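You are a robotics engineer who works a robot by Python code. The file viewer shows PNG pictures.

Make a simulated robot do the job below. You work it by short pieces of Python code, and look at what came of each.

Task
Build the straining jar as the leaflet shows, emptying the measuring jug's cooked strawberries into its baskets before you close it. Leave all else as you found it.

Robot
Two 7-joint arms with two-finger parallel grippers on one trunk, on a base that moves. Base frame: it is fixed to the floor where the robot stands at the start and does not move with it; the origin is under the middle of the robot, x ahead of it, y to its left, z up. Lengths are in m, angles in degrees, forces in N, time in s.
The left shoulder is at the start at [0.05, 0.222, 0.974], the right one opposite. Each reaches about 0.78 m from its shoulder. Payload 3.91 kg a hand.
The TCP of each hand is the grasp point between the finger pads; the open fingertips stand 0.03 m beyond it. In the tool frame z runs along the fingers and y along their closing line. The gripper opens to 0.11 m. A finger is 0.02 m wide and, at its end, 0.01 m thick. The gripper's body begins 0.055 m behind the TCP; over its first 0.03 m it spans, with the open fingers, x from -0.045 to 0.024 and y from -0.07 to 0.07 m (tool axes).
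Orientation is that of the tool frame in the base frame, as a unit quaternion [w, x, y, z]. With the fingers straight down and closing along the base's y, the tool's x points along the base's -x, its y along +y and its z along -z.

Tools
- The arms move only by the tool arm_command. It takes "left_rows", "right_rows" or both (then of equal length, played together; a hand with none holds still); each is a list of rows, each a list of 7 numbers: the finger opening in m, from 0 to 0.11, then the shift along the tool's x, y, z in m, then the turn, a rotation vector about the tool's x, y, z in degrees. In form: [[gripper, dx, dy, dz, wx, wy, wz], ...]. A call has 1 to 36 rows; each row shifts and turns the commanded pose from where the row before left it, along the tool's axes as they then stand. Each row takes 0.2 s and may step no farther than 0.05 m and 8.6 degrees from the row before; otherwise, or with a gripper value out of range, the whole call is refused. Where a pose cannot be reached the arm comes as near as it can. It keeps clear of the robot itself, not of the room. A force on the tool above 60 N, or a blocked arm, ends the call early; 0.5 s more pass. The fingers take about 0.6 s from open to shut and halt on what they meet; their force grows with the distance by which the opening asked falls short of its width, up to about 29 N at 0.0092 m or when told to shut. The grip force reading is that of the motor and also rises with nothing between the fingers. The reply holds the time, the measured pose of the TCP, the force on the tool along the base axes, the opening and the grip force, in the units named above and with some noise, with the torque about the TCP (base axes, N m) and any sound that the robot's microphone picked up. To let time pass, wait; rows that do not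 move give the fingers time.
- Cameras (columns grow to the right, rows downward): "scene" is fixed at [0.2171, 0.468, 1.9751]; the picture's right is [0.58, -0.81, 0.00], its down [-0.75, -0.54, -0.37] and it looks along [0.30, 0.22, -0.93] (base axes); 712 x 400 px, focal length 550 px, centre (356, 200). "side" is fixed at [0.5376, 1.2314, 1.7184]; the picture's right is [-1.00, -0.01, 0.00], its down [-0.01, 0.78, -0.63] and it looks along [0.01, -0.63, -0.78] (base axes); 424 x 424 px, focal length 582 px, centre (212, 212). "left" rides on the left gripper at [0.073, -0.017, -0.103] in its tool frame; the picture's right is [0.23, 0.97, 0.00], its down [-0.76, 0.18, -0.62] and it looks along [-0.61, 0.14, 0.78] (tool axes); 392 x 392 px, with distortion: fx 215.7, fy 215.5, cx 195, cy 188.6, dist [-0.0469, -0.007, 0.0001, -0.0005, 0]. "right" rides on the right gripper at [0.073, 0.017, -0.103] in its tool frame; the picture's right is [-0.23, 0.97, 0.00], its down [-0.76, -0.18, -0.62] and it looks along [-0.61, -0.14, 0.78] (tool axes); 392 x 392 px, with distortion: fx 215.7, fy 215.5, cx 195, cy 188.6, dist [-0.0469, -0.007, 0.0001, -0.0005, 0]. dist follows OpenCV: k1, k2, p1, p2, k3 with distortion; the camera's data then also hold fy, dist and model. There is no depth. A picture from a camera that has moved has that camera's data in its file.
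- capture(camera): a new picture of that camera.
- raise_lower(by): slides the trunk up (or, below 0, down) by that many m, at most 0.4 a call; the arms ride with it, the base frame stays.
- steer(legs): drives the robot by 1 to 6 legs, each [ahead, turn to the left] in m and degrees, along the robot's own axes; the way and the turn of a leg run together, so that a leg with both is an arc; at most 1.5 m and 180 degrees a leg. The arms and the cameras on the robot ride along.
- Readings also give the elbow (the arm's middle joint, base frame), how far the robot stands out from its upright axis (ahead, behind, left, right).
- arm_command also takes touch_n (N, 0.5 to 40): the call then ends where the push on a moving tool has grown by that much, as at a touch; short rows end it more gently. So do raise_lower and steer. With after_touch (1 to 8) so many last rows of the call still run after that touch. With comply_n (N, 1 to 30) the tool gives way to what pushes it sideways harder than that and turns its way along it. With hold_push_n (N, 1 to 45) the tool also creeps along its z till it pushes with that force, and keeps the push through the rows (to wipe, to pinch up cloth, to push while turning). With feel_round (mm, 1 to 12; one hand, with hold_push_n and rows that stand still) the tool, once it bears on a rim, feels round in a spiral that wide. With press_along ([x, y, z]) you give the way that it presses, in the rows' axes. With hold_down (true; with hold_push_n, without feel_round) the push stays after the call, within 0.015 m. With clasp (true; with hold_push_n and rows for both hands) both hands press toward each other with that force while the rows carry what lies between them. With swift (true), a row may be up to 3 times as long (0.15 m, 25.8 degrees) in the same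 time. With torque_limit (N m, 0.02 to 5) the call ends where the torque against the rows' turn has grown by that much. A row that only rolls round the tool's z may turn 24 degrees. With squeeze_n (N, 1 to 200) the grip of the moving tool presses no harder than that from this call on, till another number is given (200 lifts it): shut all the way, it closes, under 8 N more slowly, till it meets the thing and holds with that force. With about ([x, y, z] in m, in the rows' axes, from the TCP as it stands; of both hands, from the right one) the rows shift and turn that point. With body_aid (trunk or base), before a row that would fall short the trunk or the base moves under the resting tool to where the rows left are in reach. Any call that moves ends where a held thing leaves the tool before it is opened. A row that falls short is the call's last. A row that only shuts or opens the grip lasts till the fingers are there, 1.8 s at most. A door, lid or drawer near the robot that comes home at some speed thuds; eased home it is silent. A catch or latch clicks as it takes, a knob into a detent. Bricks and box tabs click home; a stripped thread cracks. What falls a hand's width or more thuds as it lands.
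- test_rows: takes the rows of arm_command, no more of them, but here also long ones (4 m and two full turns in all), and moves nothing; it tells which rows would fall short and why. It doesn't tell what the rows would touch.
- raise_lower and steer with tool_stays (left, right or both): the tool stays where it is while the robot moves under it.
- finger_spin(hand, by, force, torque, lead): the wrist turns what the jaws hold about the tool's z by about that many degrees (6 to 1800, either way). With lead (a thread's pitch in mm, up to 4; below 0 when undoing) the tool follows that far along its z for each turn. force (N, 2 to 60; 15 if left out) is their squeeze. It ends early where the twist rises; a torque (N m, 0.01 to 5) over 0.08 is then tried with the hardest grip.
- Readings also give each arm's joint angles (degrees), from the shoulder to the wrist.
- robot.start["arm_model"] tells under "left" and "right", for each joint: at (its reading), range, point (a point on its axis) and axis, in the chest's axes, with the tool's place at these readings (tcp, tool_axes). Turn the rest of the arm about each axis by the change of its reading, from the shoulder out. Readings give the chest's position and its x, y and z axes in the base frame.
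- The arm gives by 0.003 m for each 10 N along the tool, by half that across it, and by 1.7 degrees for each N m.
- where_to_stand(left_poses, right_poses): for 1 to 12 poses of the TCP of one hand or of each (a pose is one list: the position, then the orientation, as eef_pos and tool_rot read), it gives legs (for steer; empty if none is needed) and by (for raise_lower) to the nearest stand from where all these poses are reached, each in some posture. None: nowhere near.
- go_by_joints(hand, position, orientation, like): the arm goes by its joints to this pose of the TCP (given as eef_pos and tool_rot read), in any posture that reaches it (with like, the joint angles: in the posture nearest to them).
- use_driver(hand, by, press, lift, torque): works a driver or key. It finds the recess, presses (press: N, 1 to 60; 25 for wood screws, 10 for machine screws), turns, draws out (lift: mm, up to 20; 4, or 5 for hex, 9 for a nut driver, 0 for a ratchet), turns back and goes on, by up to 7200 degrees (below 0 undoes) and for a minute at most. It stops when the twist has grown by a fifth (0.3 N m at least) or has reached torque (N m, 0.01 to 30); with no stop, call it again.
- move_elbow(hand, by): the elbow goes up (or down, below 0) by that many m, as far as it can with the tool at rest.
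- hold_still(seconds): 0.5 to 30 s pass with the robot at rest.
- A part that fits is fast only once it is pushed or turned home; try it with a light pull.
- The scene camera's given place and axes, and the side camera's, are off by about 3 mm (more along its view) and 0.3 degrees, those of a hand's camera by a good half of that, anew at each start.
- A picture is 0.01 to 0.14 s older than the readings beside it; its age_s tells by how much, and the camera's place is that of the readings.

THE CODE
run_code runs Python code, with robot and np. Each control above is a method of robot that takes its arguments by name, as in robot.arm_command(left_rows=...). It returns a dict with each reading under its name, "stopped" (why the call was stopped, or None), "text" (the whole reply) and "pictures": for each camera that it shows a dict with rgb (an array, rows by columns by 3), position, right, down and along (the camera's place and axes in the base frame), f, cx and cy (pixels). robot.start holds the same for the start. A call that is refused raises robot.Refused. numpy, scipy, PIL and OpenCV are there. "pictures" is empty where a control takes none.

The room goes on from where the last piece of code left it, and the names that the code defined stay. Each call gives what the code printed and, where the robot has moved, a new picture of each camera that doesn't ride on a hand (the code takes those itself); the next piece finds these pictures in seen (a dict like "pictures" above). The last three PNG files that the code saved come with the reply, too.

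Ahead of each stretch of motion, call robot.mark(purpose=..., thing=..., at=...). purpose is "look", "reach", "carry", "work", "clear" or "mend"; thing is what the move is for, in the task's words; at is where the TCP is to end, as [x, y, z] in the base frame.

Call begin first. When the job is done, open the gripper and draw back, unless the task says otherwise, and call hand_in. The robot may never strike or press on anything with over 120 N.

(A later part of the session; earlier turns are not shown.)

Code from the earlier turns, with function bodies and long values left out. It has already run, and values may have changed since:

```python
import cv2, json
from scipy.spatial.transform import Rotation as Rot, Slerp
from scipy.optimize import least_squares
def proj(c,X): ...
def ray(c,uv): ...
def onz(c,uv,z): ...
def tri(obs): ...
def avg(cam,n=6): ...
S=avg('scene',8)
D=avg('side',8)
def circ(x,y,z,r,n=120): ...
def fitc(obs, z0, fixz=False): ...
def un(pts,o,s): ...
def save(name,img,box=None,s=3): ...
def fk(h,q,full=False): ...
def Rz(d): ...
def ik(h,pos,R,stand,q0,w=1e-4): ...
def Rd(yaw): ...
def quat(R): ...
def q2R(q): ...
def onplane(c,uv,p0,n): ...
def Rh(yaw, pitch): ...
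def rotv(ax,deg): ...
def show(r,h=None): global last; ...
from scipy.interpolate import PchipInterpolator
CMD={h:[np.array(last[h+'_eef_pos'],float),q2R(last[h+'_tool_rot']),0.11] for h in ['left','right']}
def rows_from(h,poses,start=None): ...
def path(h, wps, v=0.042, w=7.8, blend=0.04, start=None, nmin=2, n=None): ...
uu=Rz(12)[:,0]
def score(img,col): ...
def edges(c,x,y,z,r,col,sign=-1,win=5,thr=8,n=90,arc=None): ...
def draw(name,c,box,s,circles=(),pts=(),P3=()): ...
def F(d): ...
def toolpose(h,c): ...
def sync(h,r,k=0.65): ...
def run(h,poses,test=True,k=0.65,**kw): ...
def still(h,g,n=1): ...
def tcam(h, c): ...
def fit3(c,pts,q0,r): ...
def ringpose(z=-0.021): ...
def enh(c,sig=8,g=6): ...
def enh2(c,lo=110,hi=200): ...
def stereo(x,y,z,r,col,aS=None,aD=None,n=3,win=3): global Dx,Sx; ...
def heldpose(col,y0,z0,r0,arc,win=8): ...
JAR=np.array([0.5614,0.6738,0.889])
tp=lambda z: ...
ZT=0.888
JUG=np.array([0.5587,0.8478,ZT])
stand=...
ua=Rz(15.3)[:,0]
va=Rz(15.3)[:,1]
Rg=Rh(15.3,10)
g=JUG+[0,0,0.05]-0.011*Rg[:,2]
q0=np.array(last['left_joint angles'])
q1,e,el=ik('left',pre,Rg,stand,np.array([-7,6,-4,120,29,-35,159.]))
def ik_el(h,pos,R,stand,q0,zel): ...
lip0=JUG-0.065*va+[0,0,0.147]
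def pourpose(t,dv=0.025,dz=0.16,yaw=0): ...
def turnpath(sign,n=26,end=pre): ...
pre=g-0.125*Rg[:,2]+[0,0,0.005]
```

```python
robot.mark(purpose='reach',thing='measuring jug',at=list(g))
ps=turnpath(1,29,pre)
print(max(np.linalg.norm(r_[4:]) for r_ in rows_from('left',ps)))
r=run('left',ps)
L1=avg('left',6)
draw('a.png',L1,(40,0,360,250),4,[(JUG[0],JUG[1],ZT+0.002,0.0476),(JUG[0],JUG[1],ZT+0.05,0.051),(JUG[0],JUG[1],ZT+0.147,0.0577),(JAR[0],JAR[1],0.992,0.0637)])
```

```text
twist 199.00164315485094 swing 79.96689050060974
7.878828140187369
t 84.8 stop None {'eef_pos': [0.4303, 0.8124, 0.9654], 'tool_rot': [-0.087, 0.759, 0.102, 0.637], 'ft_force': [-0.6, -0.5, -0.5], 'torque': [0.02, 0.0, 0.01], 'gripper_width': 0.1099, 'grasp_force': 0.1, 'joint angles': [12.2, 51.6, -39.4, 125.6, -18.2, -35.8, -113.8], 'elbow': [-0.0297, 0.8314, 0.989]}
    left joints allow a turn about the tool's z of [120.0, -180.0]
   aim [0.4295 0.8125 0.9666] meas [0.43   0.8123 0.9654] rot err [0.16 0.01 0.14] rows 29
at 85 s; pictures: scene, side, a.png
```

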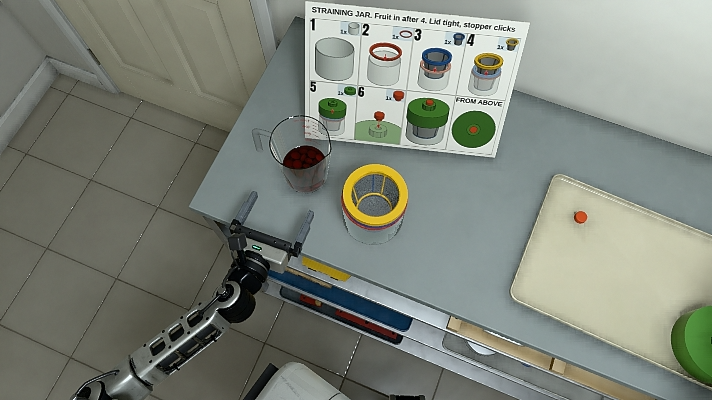

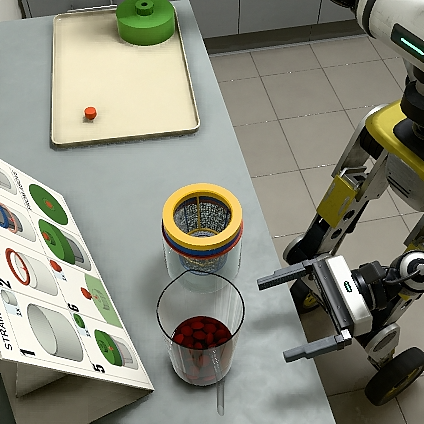

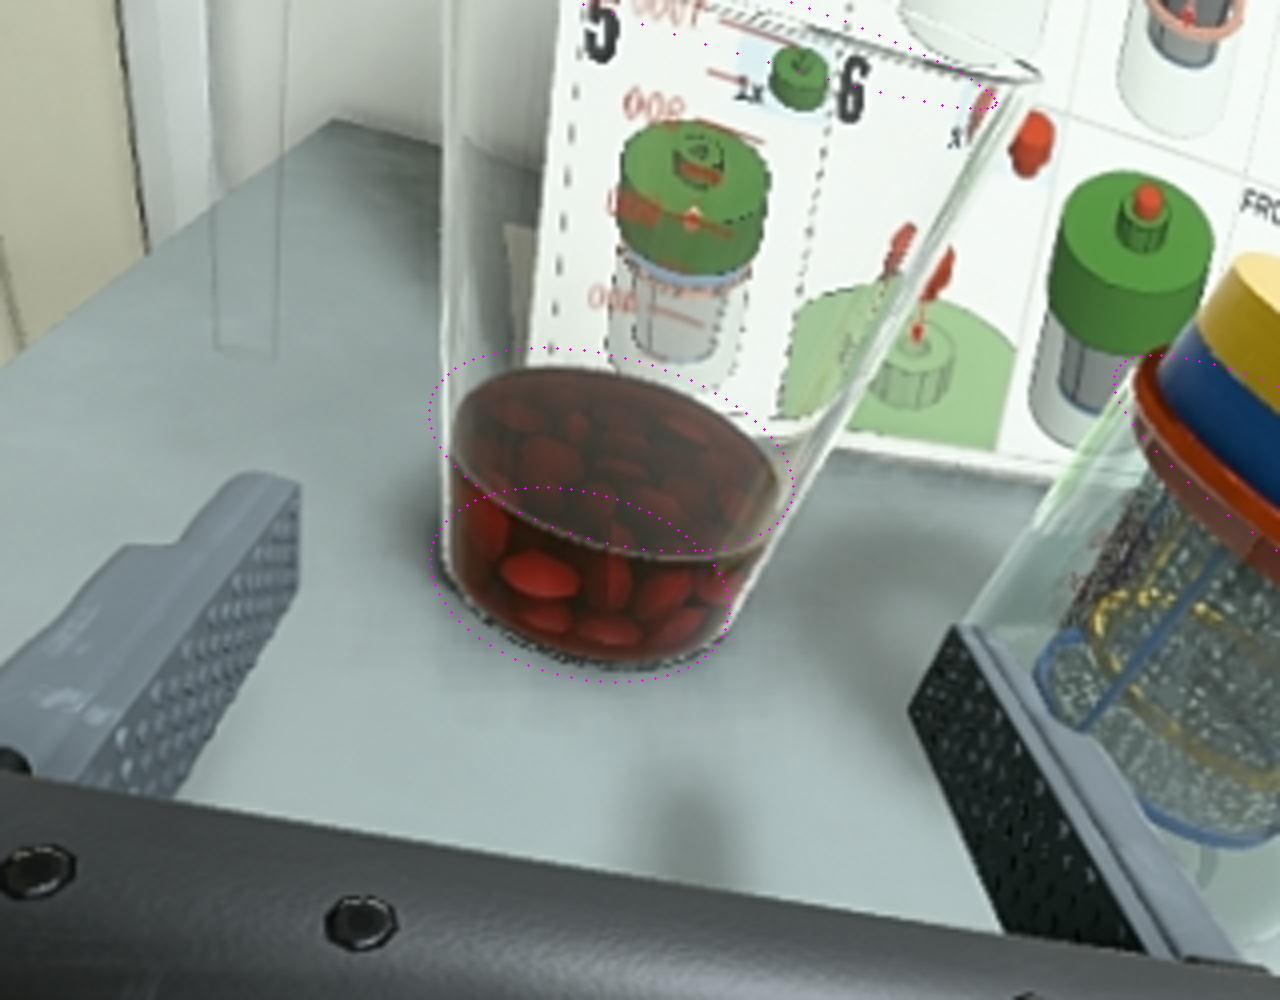

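```python
pc,Rc=toolpose('left',L1); print(pc,CMD['left'][0])
tipsT=np.array([[0.01,-0.0555,0.03],[-0.01,-0.0555,0.03],[0.01,0.0555,0.03],[-0.01,0.0555,0.03]])
obs=np.array(un([(300,485),(299,585),(955,625),(908,710)],(40,0),4))
print(proj(L1,pc+tipsT@Rc.T),obs)
save('a.png',L1['rgb'],(130,0,320,190),7)
stand=(*last['chest position'][:2],stand[2],last['chest position'][2])
for zc in [stand[3],stand[3]-0.08]:
  st=(*stand[:3],zc)
  for yaw in [-15,0,15,30]:
    q=np.array(last['left_joint angles']); out=[]
    for t in [30,60,90,105,120,135,145]:
        p_,R_=pourpose(t,yaw=yaw); q,e,el=ik('left',p_,R_,st,q)
        if t>=90: print(round(zc,2),yaw,t,q.round(0),round(e,4),el)
```

```text
[0.4298 0.8122 0.9653] [0.4299 0.8124 0.9658]
[[114.2181 123.5061]
 [114.0552 150.4829]
 [273.9988 157.6372]
 [262.4685 179.669 ]] [[115.   121.25]
 [114.75 146.25]
 [278.75 156.25]
 [267.   177.5 ]]
1.17 -15 90 [  83.   47.  -93.  115.  -14.  -45. -172.] 0.0001 [0.1152 0.905  1.1449]
1.17 -15 105 [ 100.   43. -111.  117.  -16.  -52. -172.] 0.0001 [0.1349 0.8992 1.207 ]
1.17 -15 120 [ 115.   34. -127.  119.  -17.  -59. -172.] 0.0 [0.1605 0.8743 1.2713]
1.17 -15 135 [ 127.   21. -139.  121.  -15.  -67. -172.] 0.0 [0.1904 0.8271 1.3292]
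1.17 -15 145 [ 132.   12. -145.  121.  -13.  -72. -172.] 0.0 [0.2108 0.7839 1.3593]
1.17 0 90 [  86.   42.  -98.  123.  -11.  -72. -172.] 0.0001 [0.1377 0.8998 1.1548]
1.17 0 105 [ 106.   35. -117.  123.   -6.  -78. -172.] 0.0 [0.1678 0.8826 1.2335]
1.17 0 120 [ 120.   23. -130.  123.   -0.  -82. -172.] 0.0 [0.1979 0.8395 1.3027]
1.17 0 135 [ 131.    9. -139.  122.    6.  -84. -172.] 0.0 [0.2245 0.7748 1.3549]
1.17 0 145 [ 136.   -1. -143.  122.   11.  -83. -172.] 0.0 [0.2388 0.7225 1.3775]
1.17 15 90 [  87.   33. -100.  125.   -7.  -99. -172.] 0.0001 [0.1816 0.8824 1.1564]
1.17 15 105 [ 105.   25. -115.  124.    4. -102. -172.] 0.0 [0.2119 0.857  1.239 ]
1.17 15 120 [ 120.   13. -126.  122.   16. -100. -172.] 0.0 [0.2361 0.8044 1.3093]
1.17 15 135 [ 132.   -1. -135.  119.   27.  -95. -172.] 0.0 [0.2523 0.727  1.3616]
1.17 15 145 [ 140.  -13. -140.  117.   35.  -89. -172.] 0.0 [0.2576 0.6627 1.382 ]
1.17 30 90 [  86.   26.  -99.  124.   -5. -115. -172.] 0.0204 [0.2141 0.8634 1.1513]
1.17 30 105 [ 118.    7. -124.  120.   32. -115. -153.] 0.0002 [0.261  0.7808 1.3037]
1.17 30 120 [ 122.    1. -125.  116.   35. -113. -166.] 0.0 [0.2695 0.7515 1.3222]
1.17 30 135 [ 133.  -11. -133.  111.   47. -103. -172.] 0.0001 [0.2734 0.6795 1.36  ]
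1.17 30 145 [ 142.  -23. -140.  109.   56.  -91. -172.] 0.0069 [0.2677 0.608  1.3769]
1.09 -15 90 [ 103.   47. -102.  116.    2.  -44. -172.] 0.0001 [0.1135 0.903  1.1392]
1.09 -15 105 [ 118.   41. -116.  117.   -2.  -48. -172.] 0.0 [0.1227 0.8855 1.1962]
1.09 -15 120 [ 130.   33. -128.  119.   -4.  -52. -172.] 0.0 [0.1349 0.8538 1.2508]
1.09 -15 135 [ 140.   23. -137.  120.   -6.  -56. -172.] 0.0 [0.15   0.8068 1.2987]
1.09 -15 145 [ 146.   15. -142.  121.   -6.  -60. -172.] 0.0 [0.1614 0.7672 1.3243]
1.09 0 90 [ 105.   42. -102.  124.    6.  -71. -172.] 0.0001 [0.1334 0.8962 1.1489]
1.09 0 105 [ 123.   34. -118.  123.    9.  -72. -172.] 0.0 [0.1464 0.8654 1.2238]
1.09 0 120 [ 136.   23. -130.  123.   13.  -72. -172.] 0.0 [0.1605 0.8136 1.2865]
1.09 0 135 [ 146.   10. -138.  122.   16.  -71. -172.] 0.0 [0.1742 0.745  1.3312]
1.09 0 145 [ 152.    0. -142.  121.   19.  -69. -172.] 0.0 [0.1827 0.693  1.3486]
1.09 15 90 [ 104.   33.  -99.  127.    9.  -98. -172.] 0.0001 [0.1761 0.8794 1.1507]
1.09 15 105 [ 122.   25. -114.  124.   20.  -95. -172.] 0.0 [0.1857 0.8406 1.2336]
1.09 15 120 [ 138.   13. -127.  122.   30.  -89. -172.] 0.0 [0.1925 0.7737 1.3018]
1.09 15 135 [ 151.   -3. -136.  119.   39.  -80. -172.] 0.0001 [0.1961 0.6815 1.3445]
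1.09 15 145 [ 159.  -14. -142.  117.   44.  -72. -172.] 0.0 [0.1969 0.6106 1.3526]
1.09 30 90 [ 119.   18. -112.  124.   30. -115. -153.] 0.0003 [0.2201 0.821  1.2261]
1.09 30 105 [ 124.   13. -113.  120.   34. -113. -167.] 0.0 [0.2264 0.7968 1.2509]
1.09 30 120 [ 137.    4. -122.  116.   45. -104. -172.] 0.0001 [0.2252 0.7359 1.3021]
1.09 30 135 [ 157.  -17. -138.  111.   63.  -81. -172.] 0.0002 [0.2097 0.6002 1.3445]
1.09 30 145 [ 160.  -23. -141.  112.   61.  -76. -172.] 0.0199 [0.2086 0.5684 1.3413]
at 85 s; pictures: a.png
```

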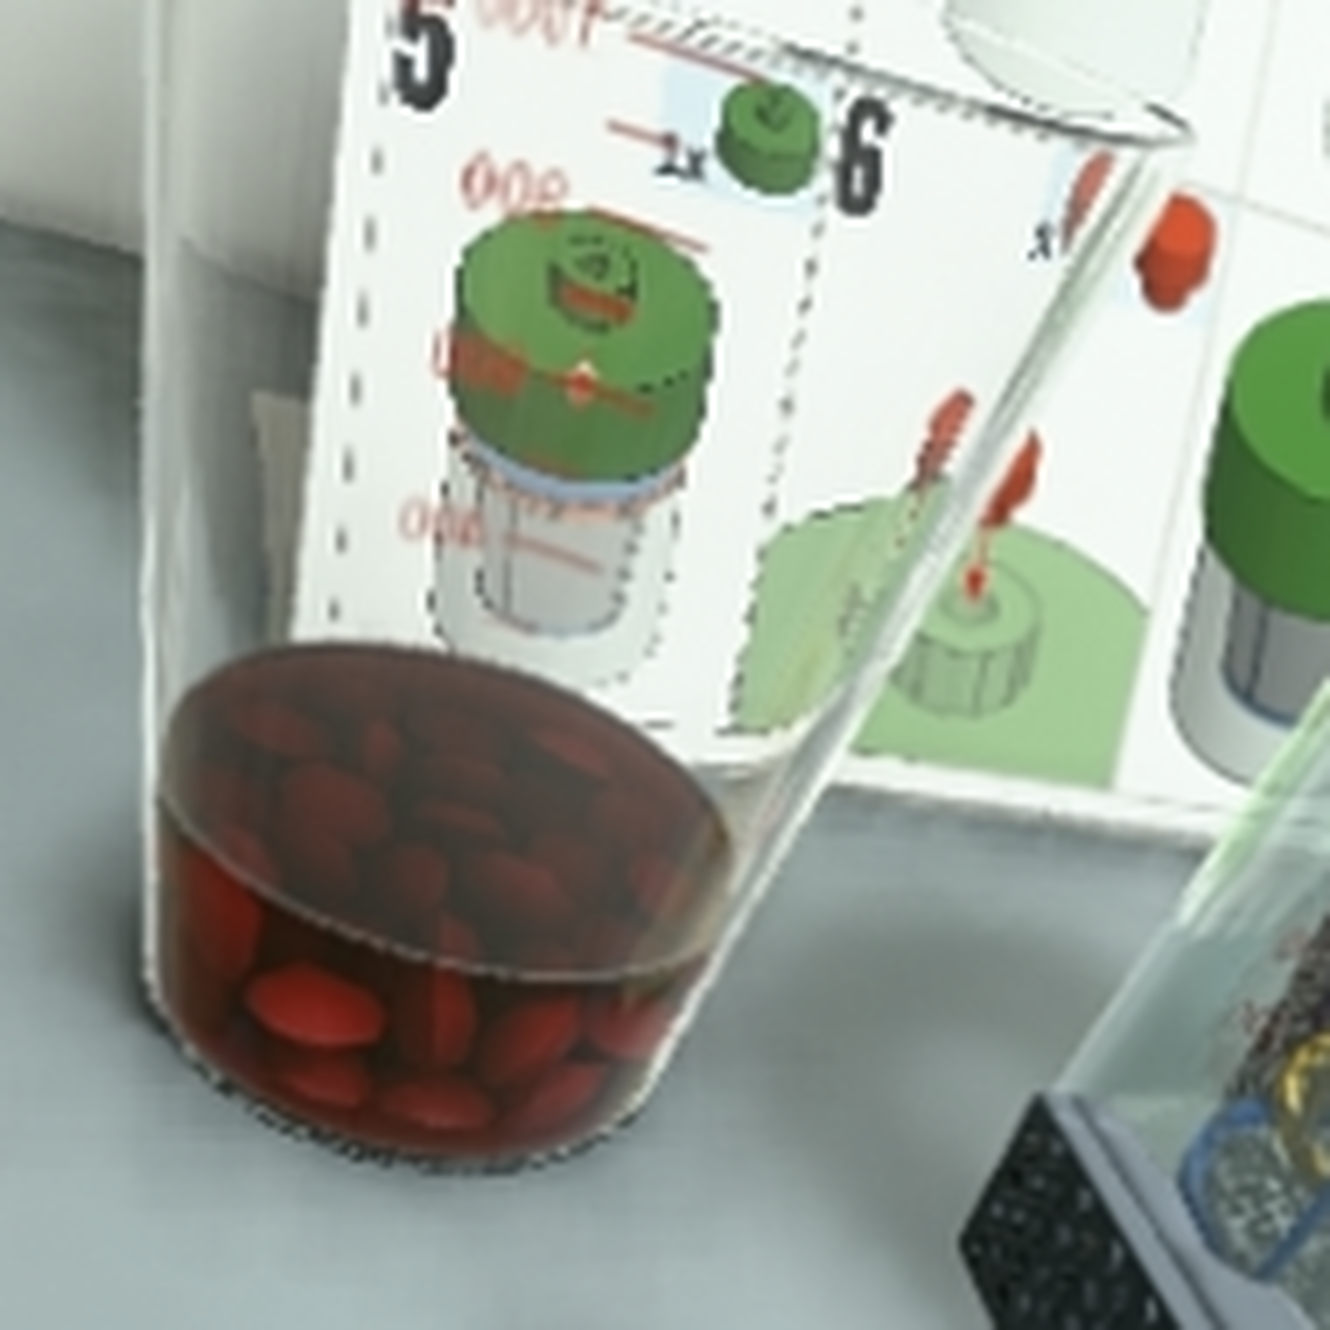

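```python
def shiftcam(c,h,dt):
    d=dict(c); d['position']=c['position']+toolpose(h,c)[1]@dt; return d
s=least_squares(lambda dt:np.r_[(proj(shiftcam(L1,'left',dt),pc+tipsT@Rc.T)-obs).ravel(),dt/0.002],np.zeros(3)); DL=s.x; print(DL,s.fun)
Lc=shiftcam(L1,'left',DL)
le=un([(143,20),(141,300),(140,600),(143,900)],(130,0),7); re_=un([(1150,200),(1000,480),(905,645),(830,790),(740,940),(665,1075)],(130,0),7)
for uv in le+re_:
    d=ray(Lc,uv);o=Lc['position']; t=((JUG-o)[:2]@d[:2])/(d[:2]@d[:2]); X=o+t*d; print(round(X[2]-ZT,4),round(np.hypot(*(X-JUG)[:2]),4))
print('bottom',[ (round(np.hypot(*(onz(Lc,q,ZT+0.001)-JUG)[:2]),4)) for q in un([(200,1085),(300,1142),(450,1175),(580,1158)],(130,0),7)])
sp=(130+1192/7,135/7)
X,res=tri([(Lc,sp),(S,(240+545/6,100+312/6)),(D,(130+298/5,180+450/5))]);print('spout',X,res,(X-JUG)@ua,(X-JUG)@va,X[2]-ZT)
liq=un([(160,790),(200,685),(340,640),(520,670),(660,745),(735,860),(700,945),(570,975),(400,948),(250,882)],(130,0),7)
for z in [0.926,0.93,0.934]: print('liquid',F(fitc([(Lc,liq)],z,True)))
X=onplane(Lc,(40+275/4,358/4),JUG,ua); print('handle end',(X-JUG)@va,X[2]-ZT)
```

```text
[-0.0032 -0.0012  0.0017] [ 0.3872 -1.0628  0.3634  1.7468 -0.4508 -0.8593 -0.7407  0.4912 -1.5997 -0.6042  0.8685]
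0.1317 0.0554
0.1031 0.0532
0.065 0.0504
0.0145 0.0464
0.1434 0.0608
0.1116 0.0584
0.0887 0.056
0.066 0.0546
0.0374 0.0513
0.0073 0.0486
bottom [np.float64(0.0455), np.float64(0.0444), np.float64(0.0446), np.float64(0.0464)]
spout [0.5748 0.785  1.0353] [array([-1.96,  1.68]), array([-0.54, -0.24]), array([-0.18, -1.67])] -0.0010387289500151144 -0.06486842684479091 0.1473226090761851
liquid {'x': 0.5686, 'y': 0.849, 'z': 0.926, 'r': 0.0494, 'rms': 0.0008}
liquid {'x': 0.5613, 'y': 0.8476, 'z': 0.93, 'r': 0.0479, 'rms': 0.0008}
liquid {'x': 0.554, 'y': 0.8462, 'z': 0.934, 'r': 0.0463, 'rms': 0.0008}
handle end 0.09347950702780322 0.04773701304143707
at 85 s; pictures: none, as the robot has not moved
```

```python
JUG=JUG-0.0013*va+0.0005*ua
g=JUG+[0,0,0.05]-0.011*Rg[:,2]
r=run('left',path('left',[(g-0.042*Rg[:,2],Rg,0.11)],v=0.02))
L2=avg('left',6); Lc=shiftcam(L2,'left',DL)
draw('a.png',Lc,(60,0,340,250),5,[(JUG[0],JUG[1],ZT+h,0.0467+0.082*h) for h in (0.005,0.06)])
Dx=avg('side',3); save('b.png',Dx['rgb'],(150,260,330,424),6)
```

```text
t 86.4 stop None {'eef_pos': [0.5094, 0.8342, 0.9475], 'tool_rot': [-0.085, 0.759, 0.102, 0.637], 'ft_force': [0.2, 0.2, -0.1], 'torque': [-0.03, -0.01, -0.01], 'gripper_width': 0.1099, 'grasp_force': 0.0, 'joint angles': [26.0, 40.3, -46.3, 107.5, -14.6, -31.5, -118.1], 'elbow': [0.0447, 0.8315, 0.9644]}
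    left joints allow a turn about the tool's z of [130.0, -160.0]
   aim [0.5092 0.8329 0.9472] meas [0.5087 0.8339 0.9472] rot err [-0.04 -0.01  0.04] rows 6
at 86 s; pictures: scene, side, a.png, b.png
```

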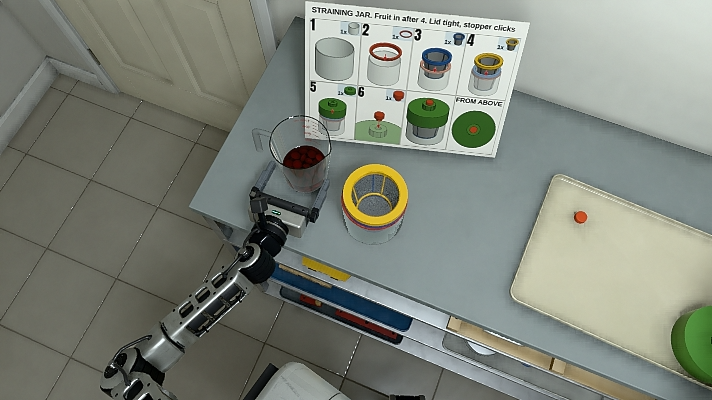

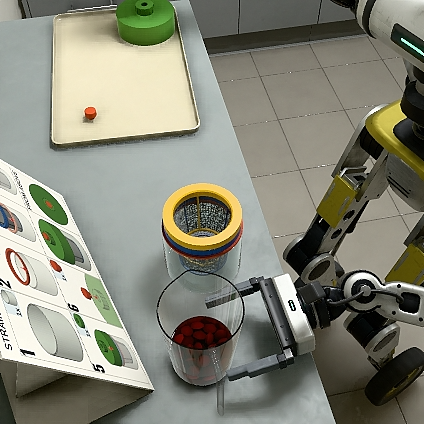

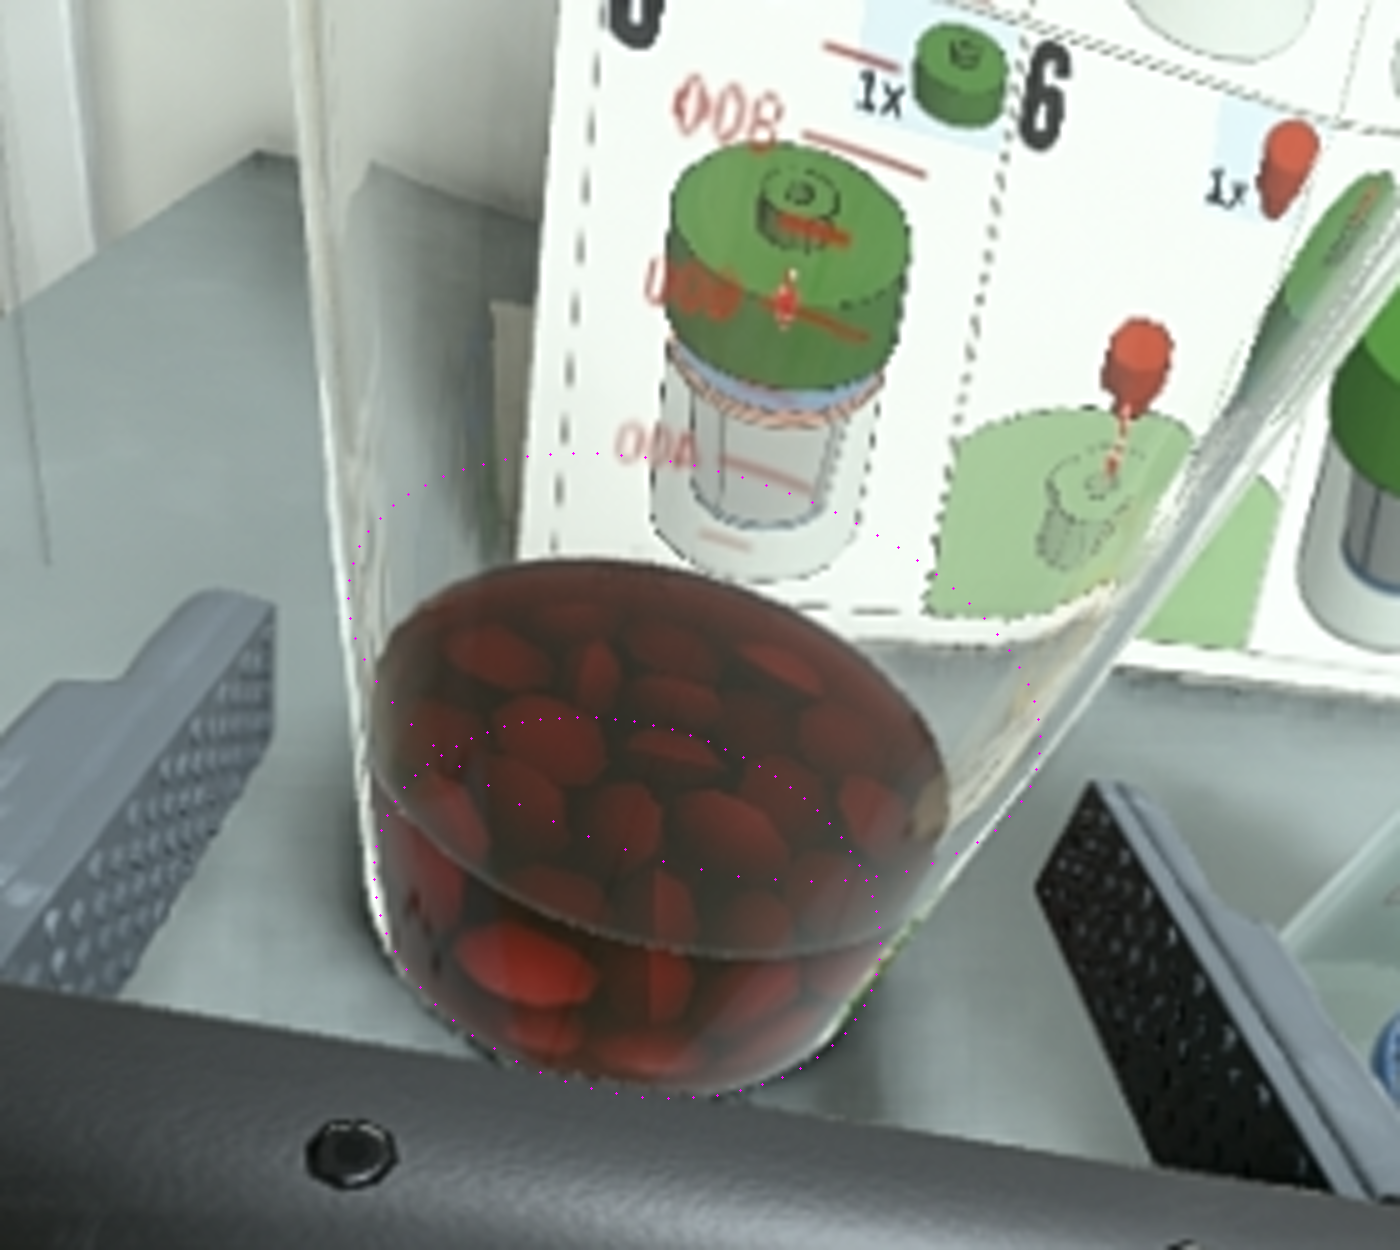

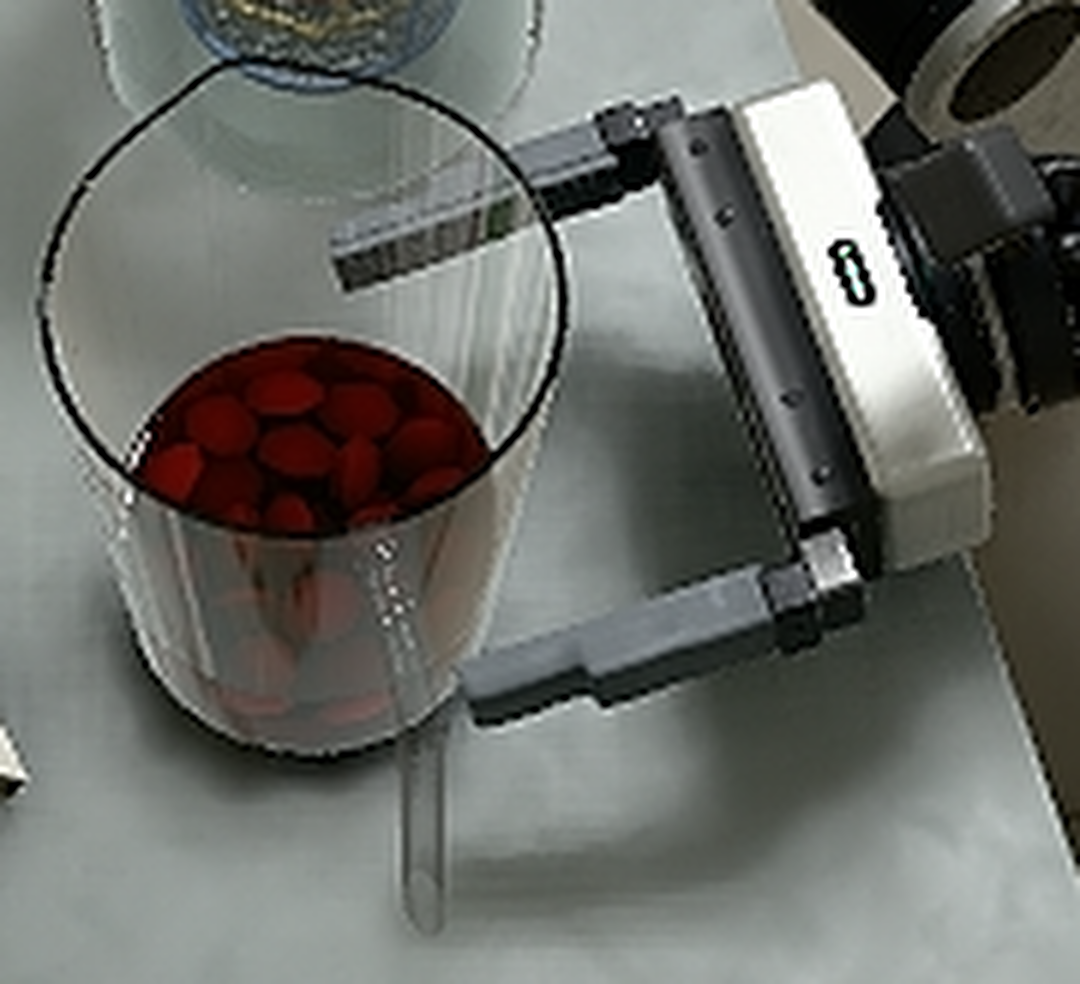

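```python
pc,Rc=toolpose('left',L2); dd=(CMD['left'][0]-pc)@va; print(dd)
JUG=JUG+(0.0006+dd)*va; g=JUG+[0,0,0.05]-0.011*Rg[:,2]
r=run('left',path('left',[(g,Rg,0.11)],v=0.008),touch_n=2.5)
L3=avg('left',2)
if not r['stopped']:
    r=run('left',still('left',0.0),squeeze_n=28)
L4=avg('left',4); Lc=shiftcam(L4,'left',DL)
draw('a.png',Lc,(40,0,392,250),4,[(JUG[0],JUG[1],ZT+h,0.0467+0.082*h) for h in (0.005,0.06)])
Dx=avg('side',3); save('b.png',Dx['rgb'],(150,260,330,424),6)
G0=[CMD['left'][0].copy(),CMD['left'][1].copy()]
```

```text
-0.0003224602514053648
t 88.7 stop None {'eef_pos': [0.5499, 0.8444, 0.9402], 'tool_rot': [-0.085, 0.759, 0.102, 0.637], 'ft_force': [-0.9, -0.8, 0.0], 'torque': [0.0, 0.0, -0.01], 'gripper_width': 0.1099, 'grasp_force': 0.0, 'joint angles': [31.3, 34.1, -47.8, 97.3, -13.1, -28.3, -120.5], 'elbow': [0.0824, 0.8245, 0.9628]}
    left joints allow a turn about the tool's z of [140.0, -150.0]
   aim [0.549  0.8441 0.9399] meas [0.5496 0.8442 0.9409] rot err [-0.03  0.02  0.1 ] rows 8
t 89.7 stop None {'eef_pos': [0.5498, 0.8445, 0.9399], 'tool_rot': [-0.084, 0.759, 0.102, 0.637], 'ft_force': [0.7, 0.0, 0.8], 'mean force': [-0.2, 0.02, 0.14], 'torque': [0.01, 0.0, -0.01], 'gripper_width': 0.1013, 'grasp_force': 29.1, 'joint angles': [31.5, 34.4, -48.0, 97.2, -12.8, -27.8, -120.5], 'elbow': [0.0816, 0.8251, 0.9643]}
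    left_mean force [-0.2, 0.02, 0.14]
    right_mean force [-0.08, -0.09, 0.28]
    left joints allow a turn about the tool's z of [140.0, -150.0]
   aim [0.5494 0.8441 0.9405] meas [0.5492 0.8443 0.9401] rot err [-0.1  -0.03 -0.23] rows 1
at 90 s; pictures: scene, side, a.png, b.png
```

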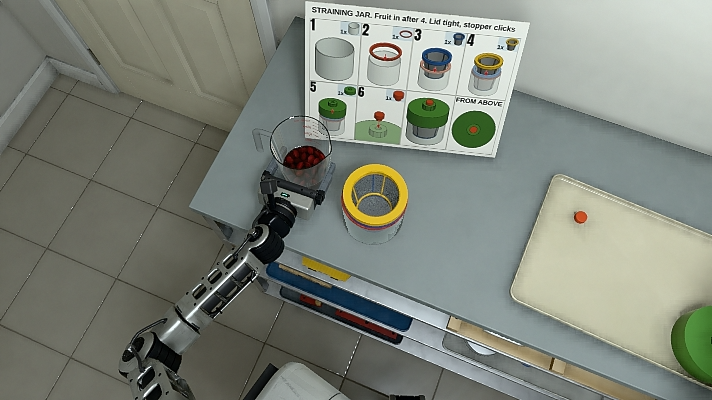

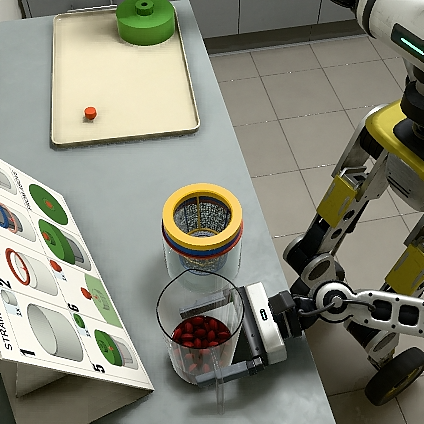

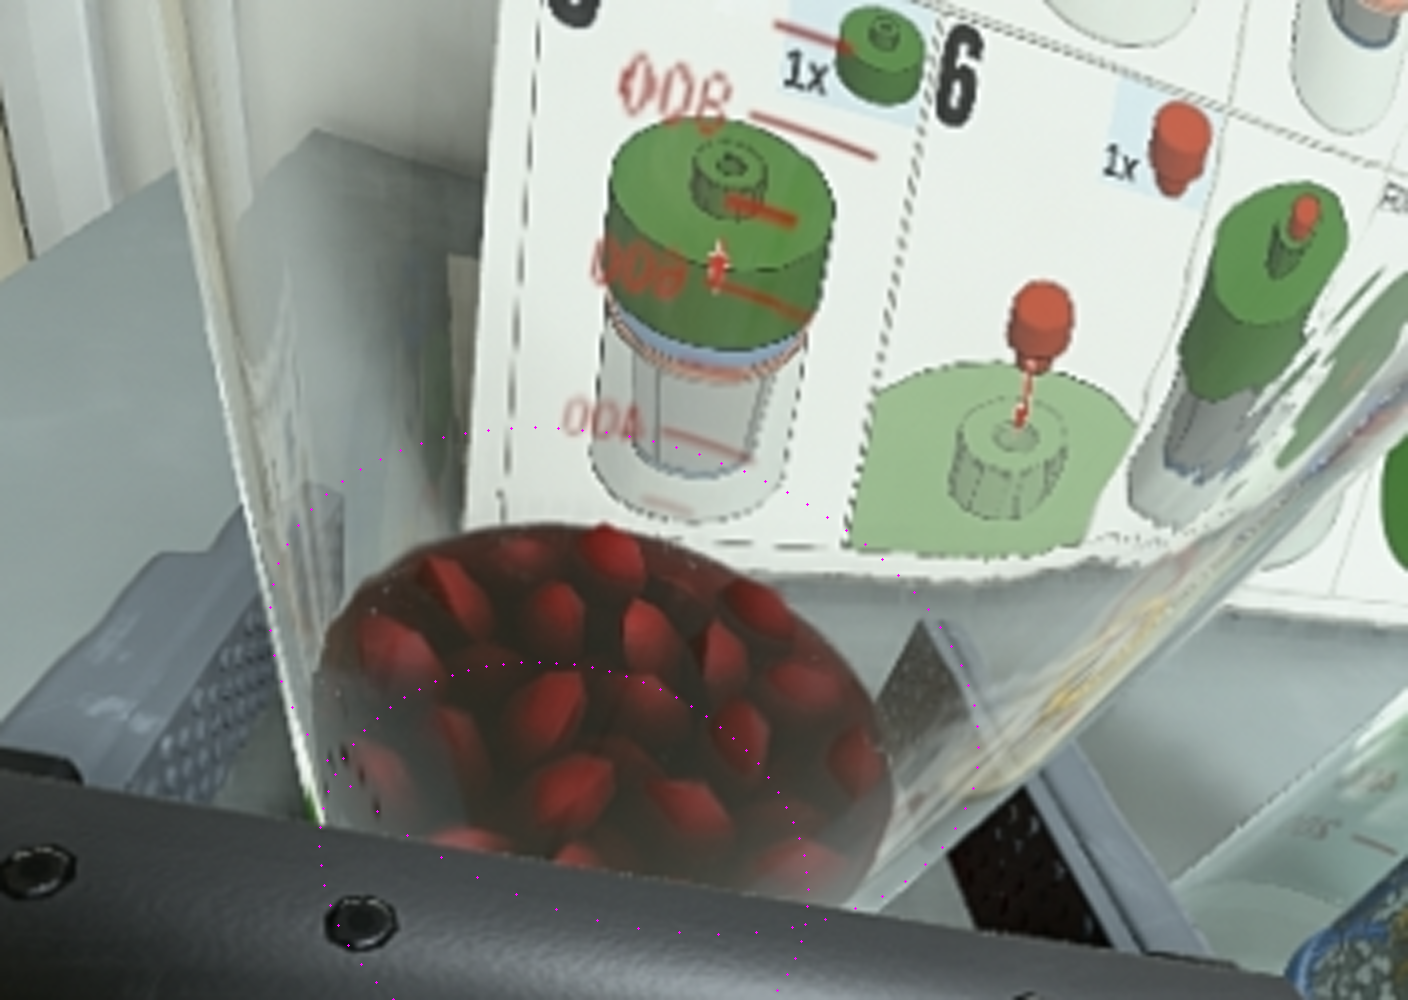

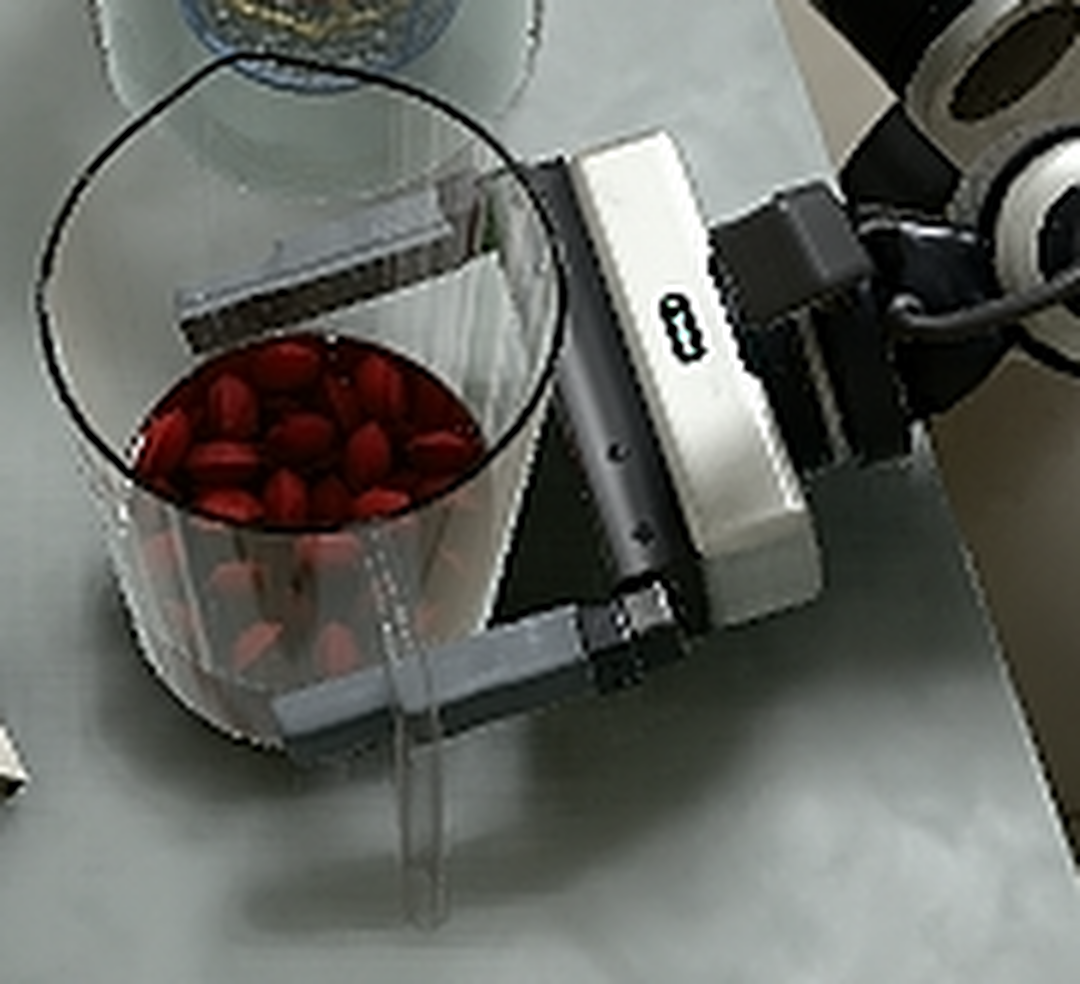

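```python
BAS=np.array([0.5608,0.672,1.0155])
LIP0=np.array([0.5752,0.7838,1.0353])
lipT=G0[1].T@(LIP0-G0[0]); print(lipT)
s0=(LIP0-BAS)@va; a0=(LIP0-BAS)@ua; e0_=LIP0[2]-BAS[2]; print(s0,a0,e0_)
def ppose(t,s,e,a=0):
    R=rotv(ua,t)@G0[1]; lip=BAS+s*va+a*ua+[0,0,e]
    return (lip-R@lipT,R,0.0)
def clear(t,s,e):
    hs=np.linspace(0,0.147,60); rs=np.interp(hs,[0,0.066,0.1116,0.1434,0.147],[0.047,0.0535,0.0575,0.061,0.065])
    hs=np.r_[hs,0.04,0.065];rs=np.r_[rs,0.07,0.07]
    c,sn=np.cos(np.radians(t)),np.sin(np.radians(t))
    x=s+(0.147-hs)*sn+(0.065-rs)*c; z=e-(0.147-hs)*c+(0.065-rs)*sn
    return np.hypot(np.maximum(x-0.063,0),np.maximum(z,0)).min(), z.min()+BAS[2]-ZT
K=np.array([[0,s0,e0_,a0],[1.5,s0-0.002,e0_+0.022,a0-0.002],[22,0.066,0.05,a0*0.45],[50,0.026,0.033,0]])
Kf=PchipInterpolator([0,0.22,0.6,1],K)
def ease(n):
    k=np.arange(n)+.5; wt=np.minimum(1,np.minimum(k,n-k)/3+0.08); return np.minimum(np.cumsum(wt)/wt.sum(),1)
for q in Kf(ease(17)): print(q,np.round(clear(*q[:3]),4))
Pf=PchipInterpolator([50,62,75,90,110,130],[[0.026,0.033],[0.022,0.024],[0.021,0.016],[0.02,0.012],[0.017,0.011],[0.014,0.011]])
for t in range(50,131,10): print(t,Pf(t),np.round(clear(t,*Pf(t)),4))
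seq=[ppose(*q) for q in Kf(ease(17))]+[ppose(t,*Pf(t)) for t in range(55,131,5)]
print(robot.test_rows(left_rows=rows_from('left',seq))['text'])
```

```text
[ 0.0951  0.0652 -0.0075]
0.10403774746408045 0.04339063381192106 0.01980000000000004
[0.0118 0.104  0.022  0.0434] [0.036  0.0025]
[0.1264 0.1039 0.0271 0.0432] [0.0361 0.0076]
[0.5163 0.1034 0.0344 0.0427] [0.0361 0.0151]
[1.1623 0.1025 0.0402 0.0418] [0.0362 0.0211]
[2.2219 0.1009 0.0432 0.0405] [0.0361 0.0245]
[4.7851 0.0963 0.0455 0.0375] [0.0352 0.028 ]
[8.5549 0.0894 0.0474 0.0332] [0.0337 0.0322]
[13.0427  0.0813  0.0488  0.0283] [0.032  0.0372]
[17.7598  0.0731  0.0497  0.0235] [0.0303 0.0427]
[22.2189  0.0657  0.05    0.0193] [0.029  0.0482]
[26.5523  0.0589  0.0493  0.0157] [0.0267 0.0534]
[31.1134  0.0521  0.0476  0.0122] [0.0236 0.0585]
[35.8908  0.0452  0.0448  0.0088] [0.0202 0.0637]
[40.8736  0.0382  0.0411  0.0055] [0.0167 0.0692]
[45.5945  0.0318  0.0371  0.0026] [0.0133 0.0746]
[48.6727  0.0277  0.0343  0.0008] [0.0111 0.0782]
[50.     0.026  0.033 -0.   ] [0.0103 0.0798]
50 [0.026 0.033] [0.0103 0.0798]
60 [0.0223 0.0254] [0.0102 0.095 ]
70 [0.0213 0.0186] [0.0115 0.1048]
80 [0.0207 0.0142] [0.0142 0.1182]
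90 [0.02  0.012] [0.012  0.1345]
100 [0.0186 0.0113] [0.0113 0.1388]
110 [0.017 0.011] [0.011  0.1385]
120 [0.0155 0.011 ] [0.011  0.1385]
130 [0.014 0.011] [0.011  0.1385]
every row is in reach
at 90 s; pictures: scene, side
```

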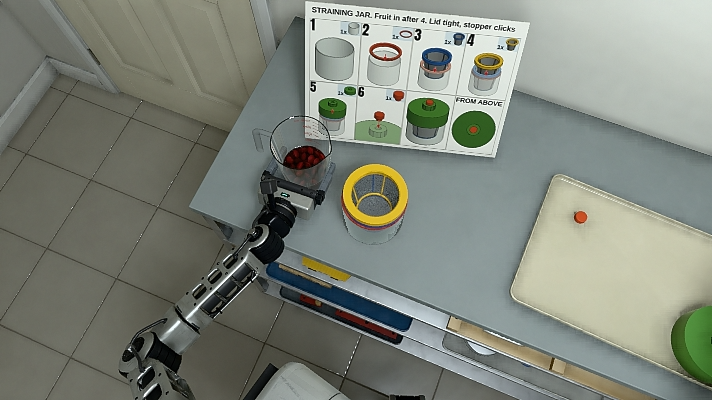

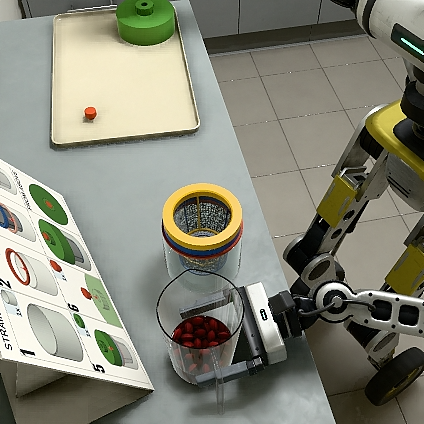

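```python
ps=[ppose(*q) for q in Kf(ease(19))]
robot.mark(purpose='carry',thing='measuring jug',at=list(ps[-1][0]))
r=run('left',ps)
def look_pour():
    global Lx,Dx,Sx
    Lx=shiftcam(avg('left',1),'left',DL);Dx=avg('side',1);Sx=avg('scene',1)
    lip=CMD['left'][0]+CMD['left'][1]@lipT; print('lip',(lip-BAS)@va,(lip-BAS)@ua,lip[2]-BAS[2])
    draw('a.png',Lx,(0,0,392,270),3)
    draw('b.png',Dx,(140,150,300,340),6,P3=[lip-[0,0,0.003]])
    draw('c.png',Sx,(270,100,430,260),6,P3=[lip-[0,0,0.003]])
look_pour()
```

```text
t 94.5 stop None {'eef_pos': [0.5153, 0.8042, 1.037], 'tool_rot': [-0.396, 0.726, -0.179, 0.533], 'ft_force': [-0.2, -0.9, -4.5], 'torque': [0.0, 0.08, -0.05], 'gripper_width': 0.1013, 'grasp_force': 29.5, 'joint angles': [48.6, 43.0, -65.6, 118.6, -15.1, -57.3, -154.7], 'elbow': [0.0907, 0.8691, 1.0243]}
    left joints allow a turn about the tool's z of [80.0, -170.0]
   aim [0.515  0.8053 1.0373] meas [0.5154 0.8044 1.0366] rot err [ 0.    0.25 -0.28] rows 19
lip 0.02531637446210503 -0.0002335359998951738 0.0324321507685843
at 96 s; pictures: scene, side, a.png, b.png, c.png
```

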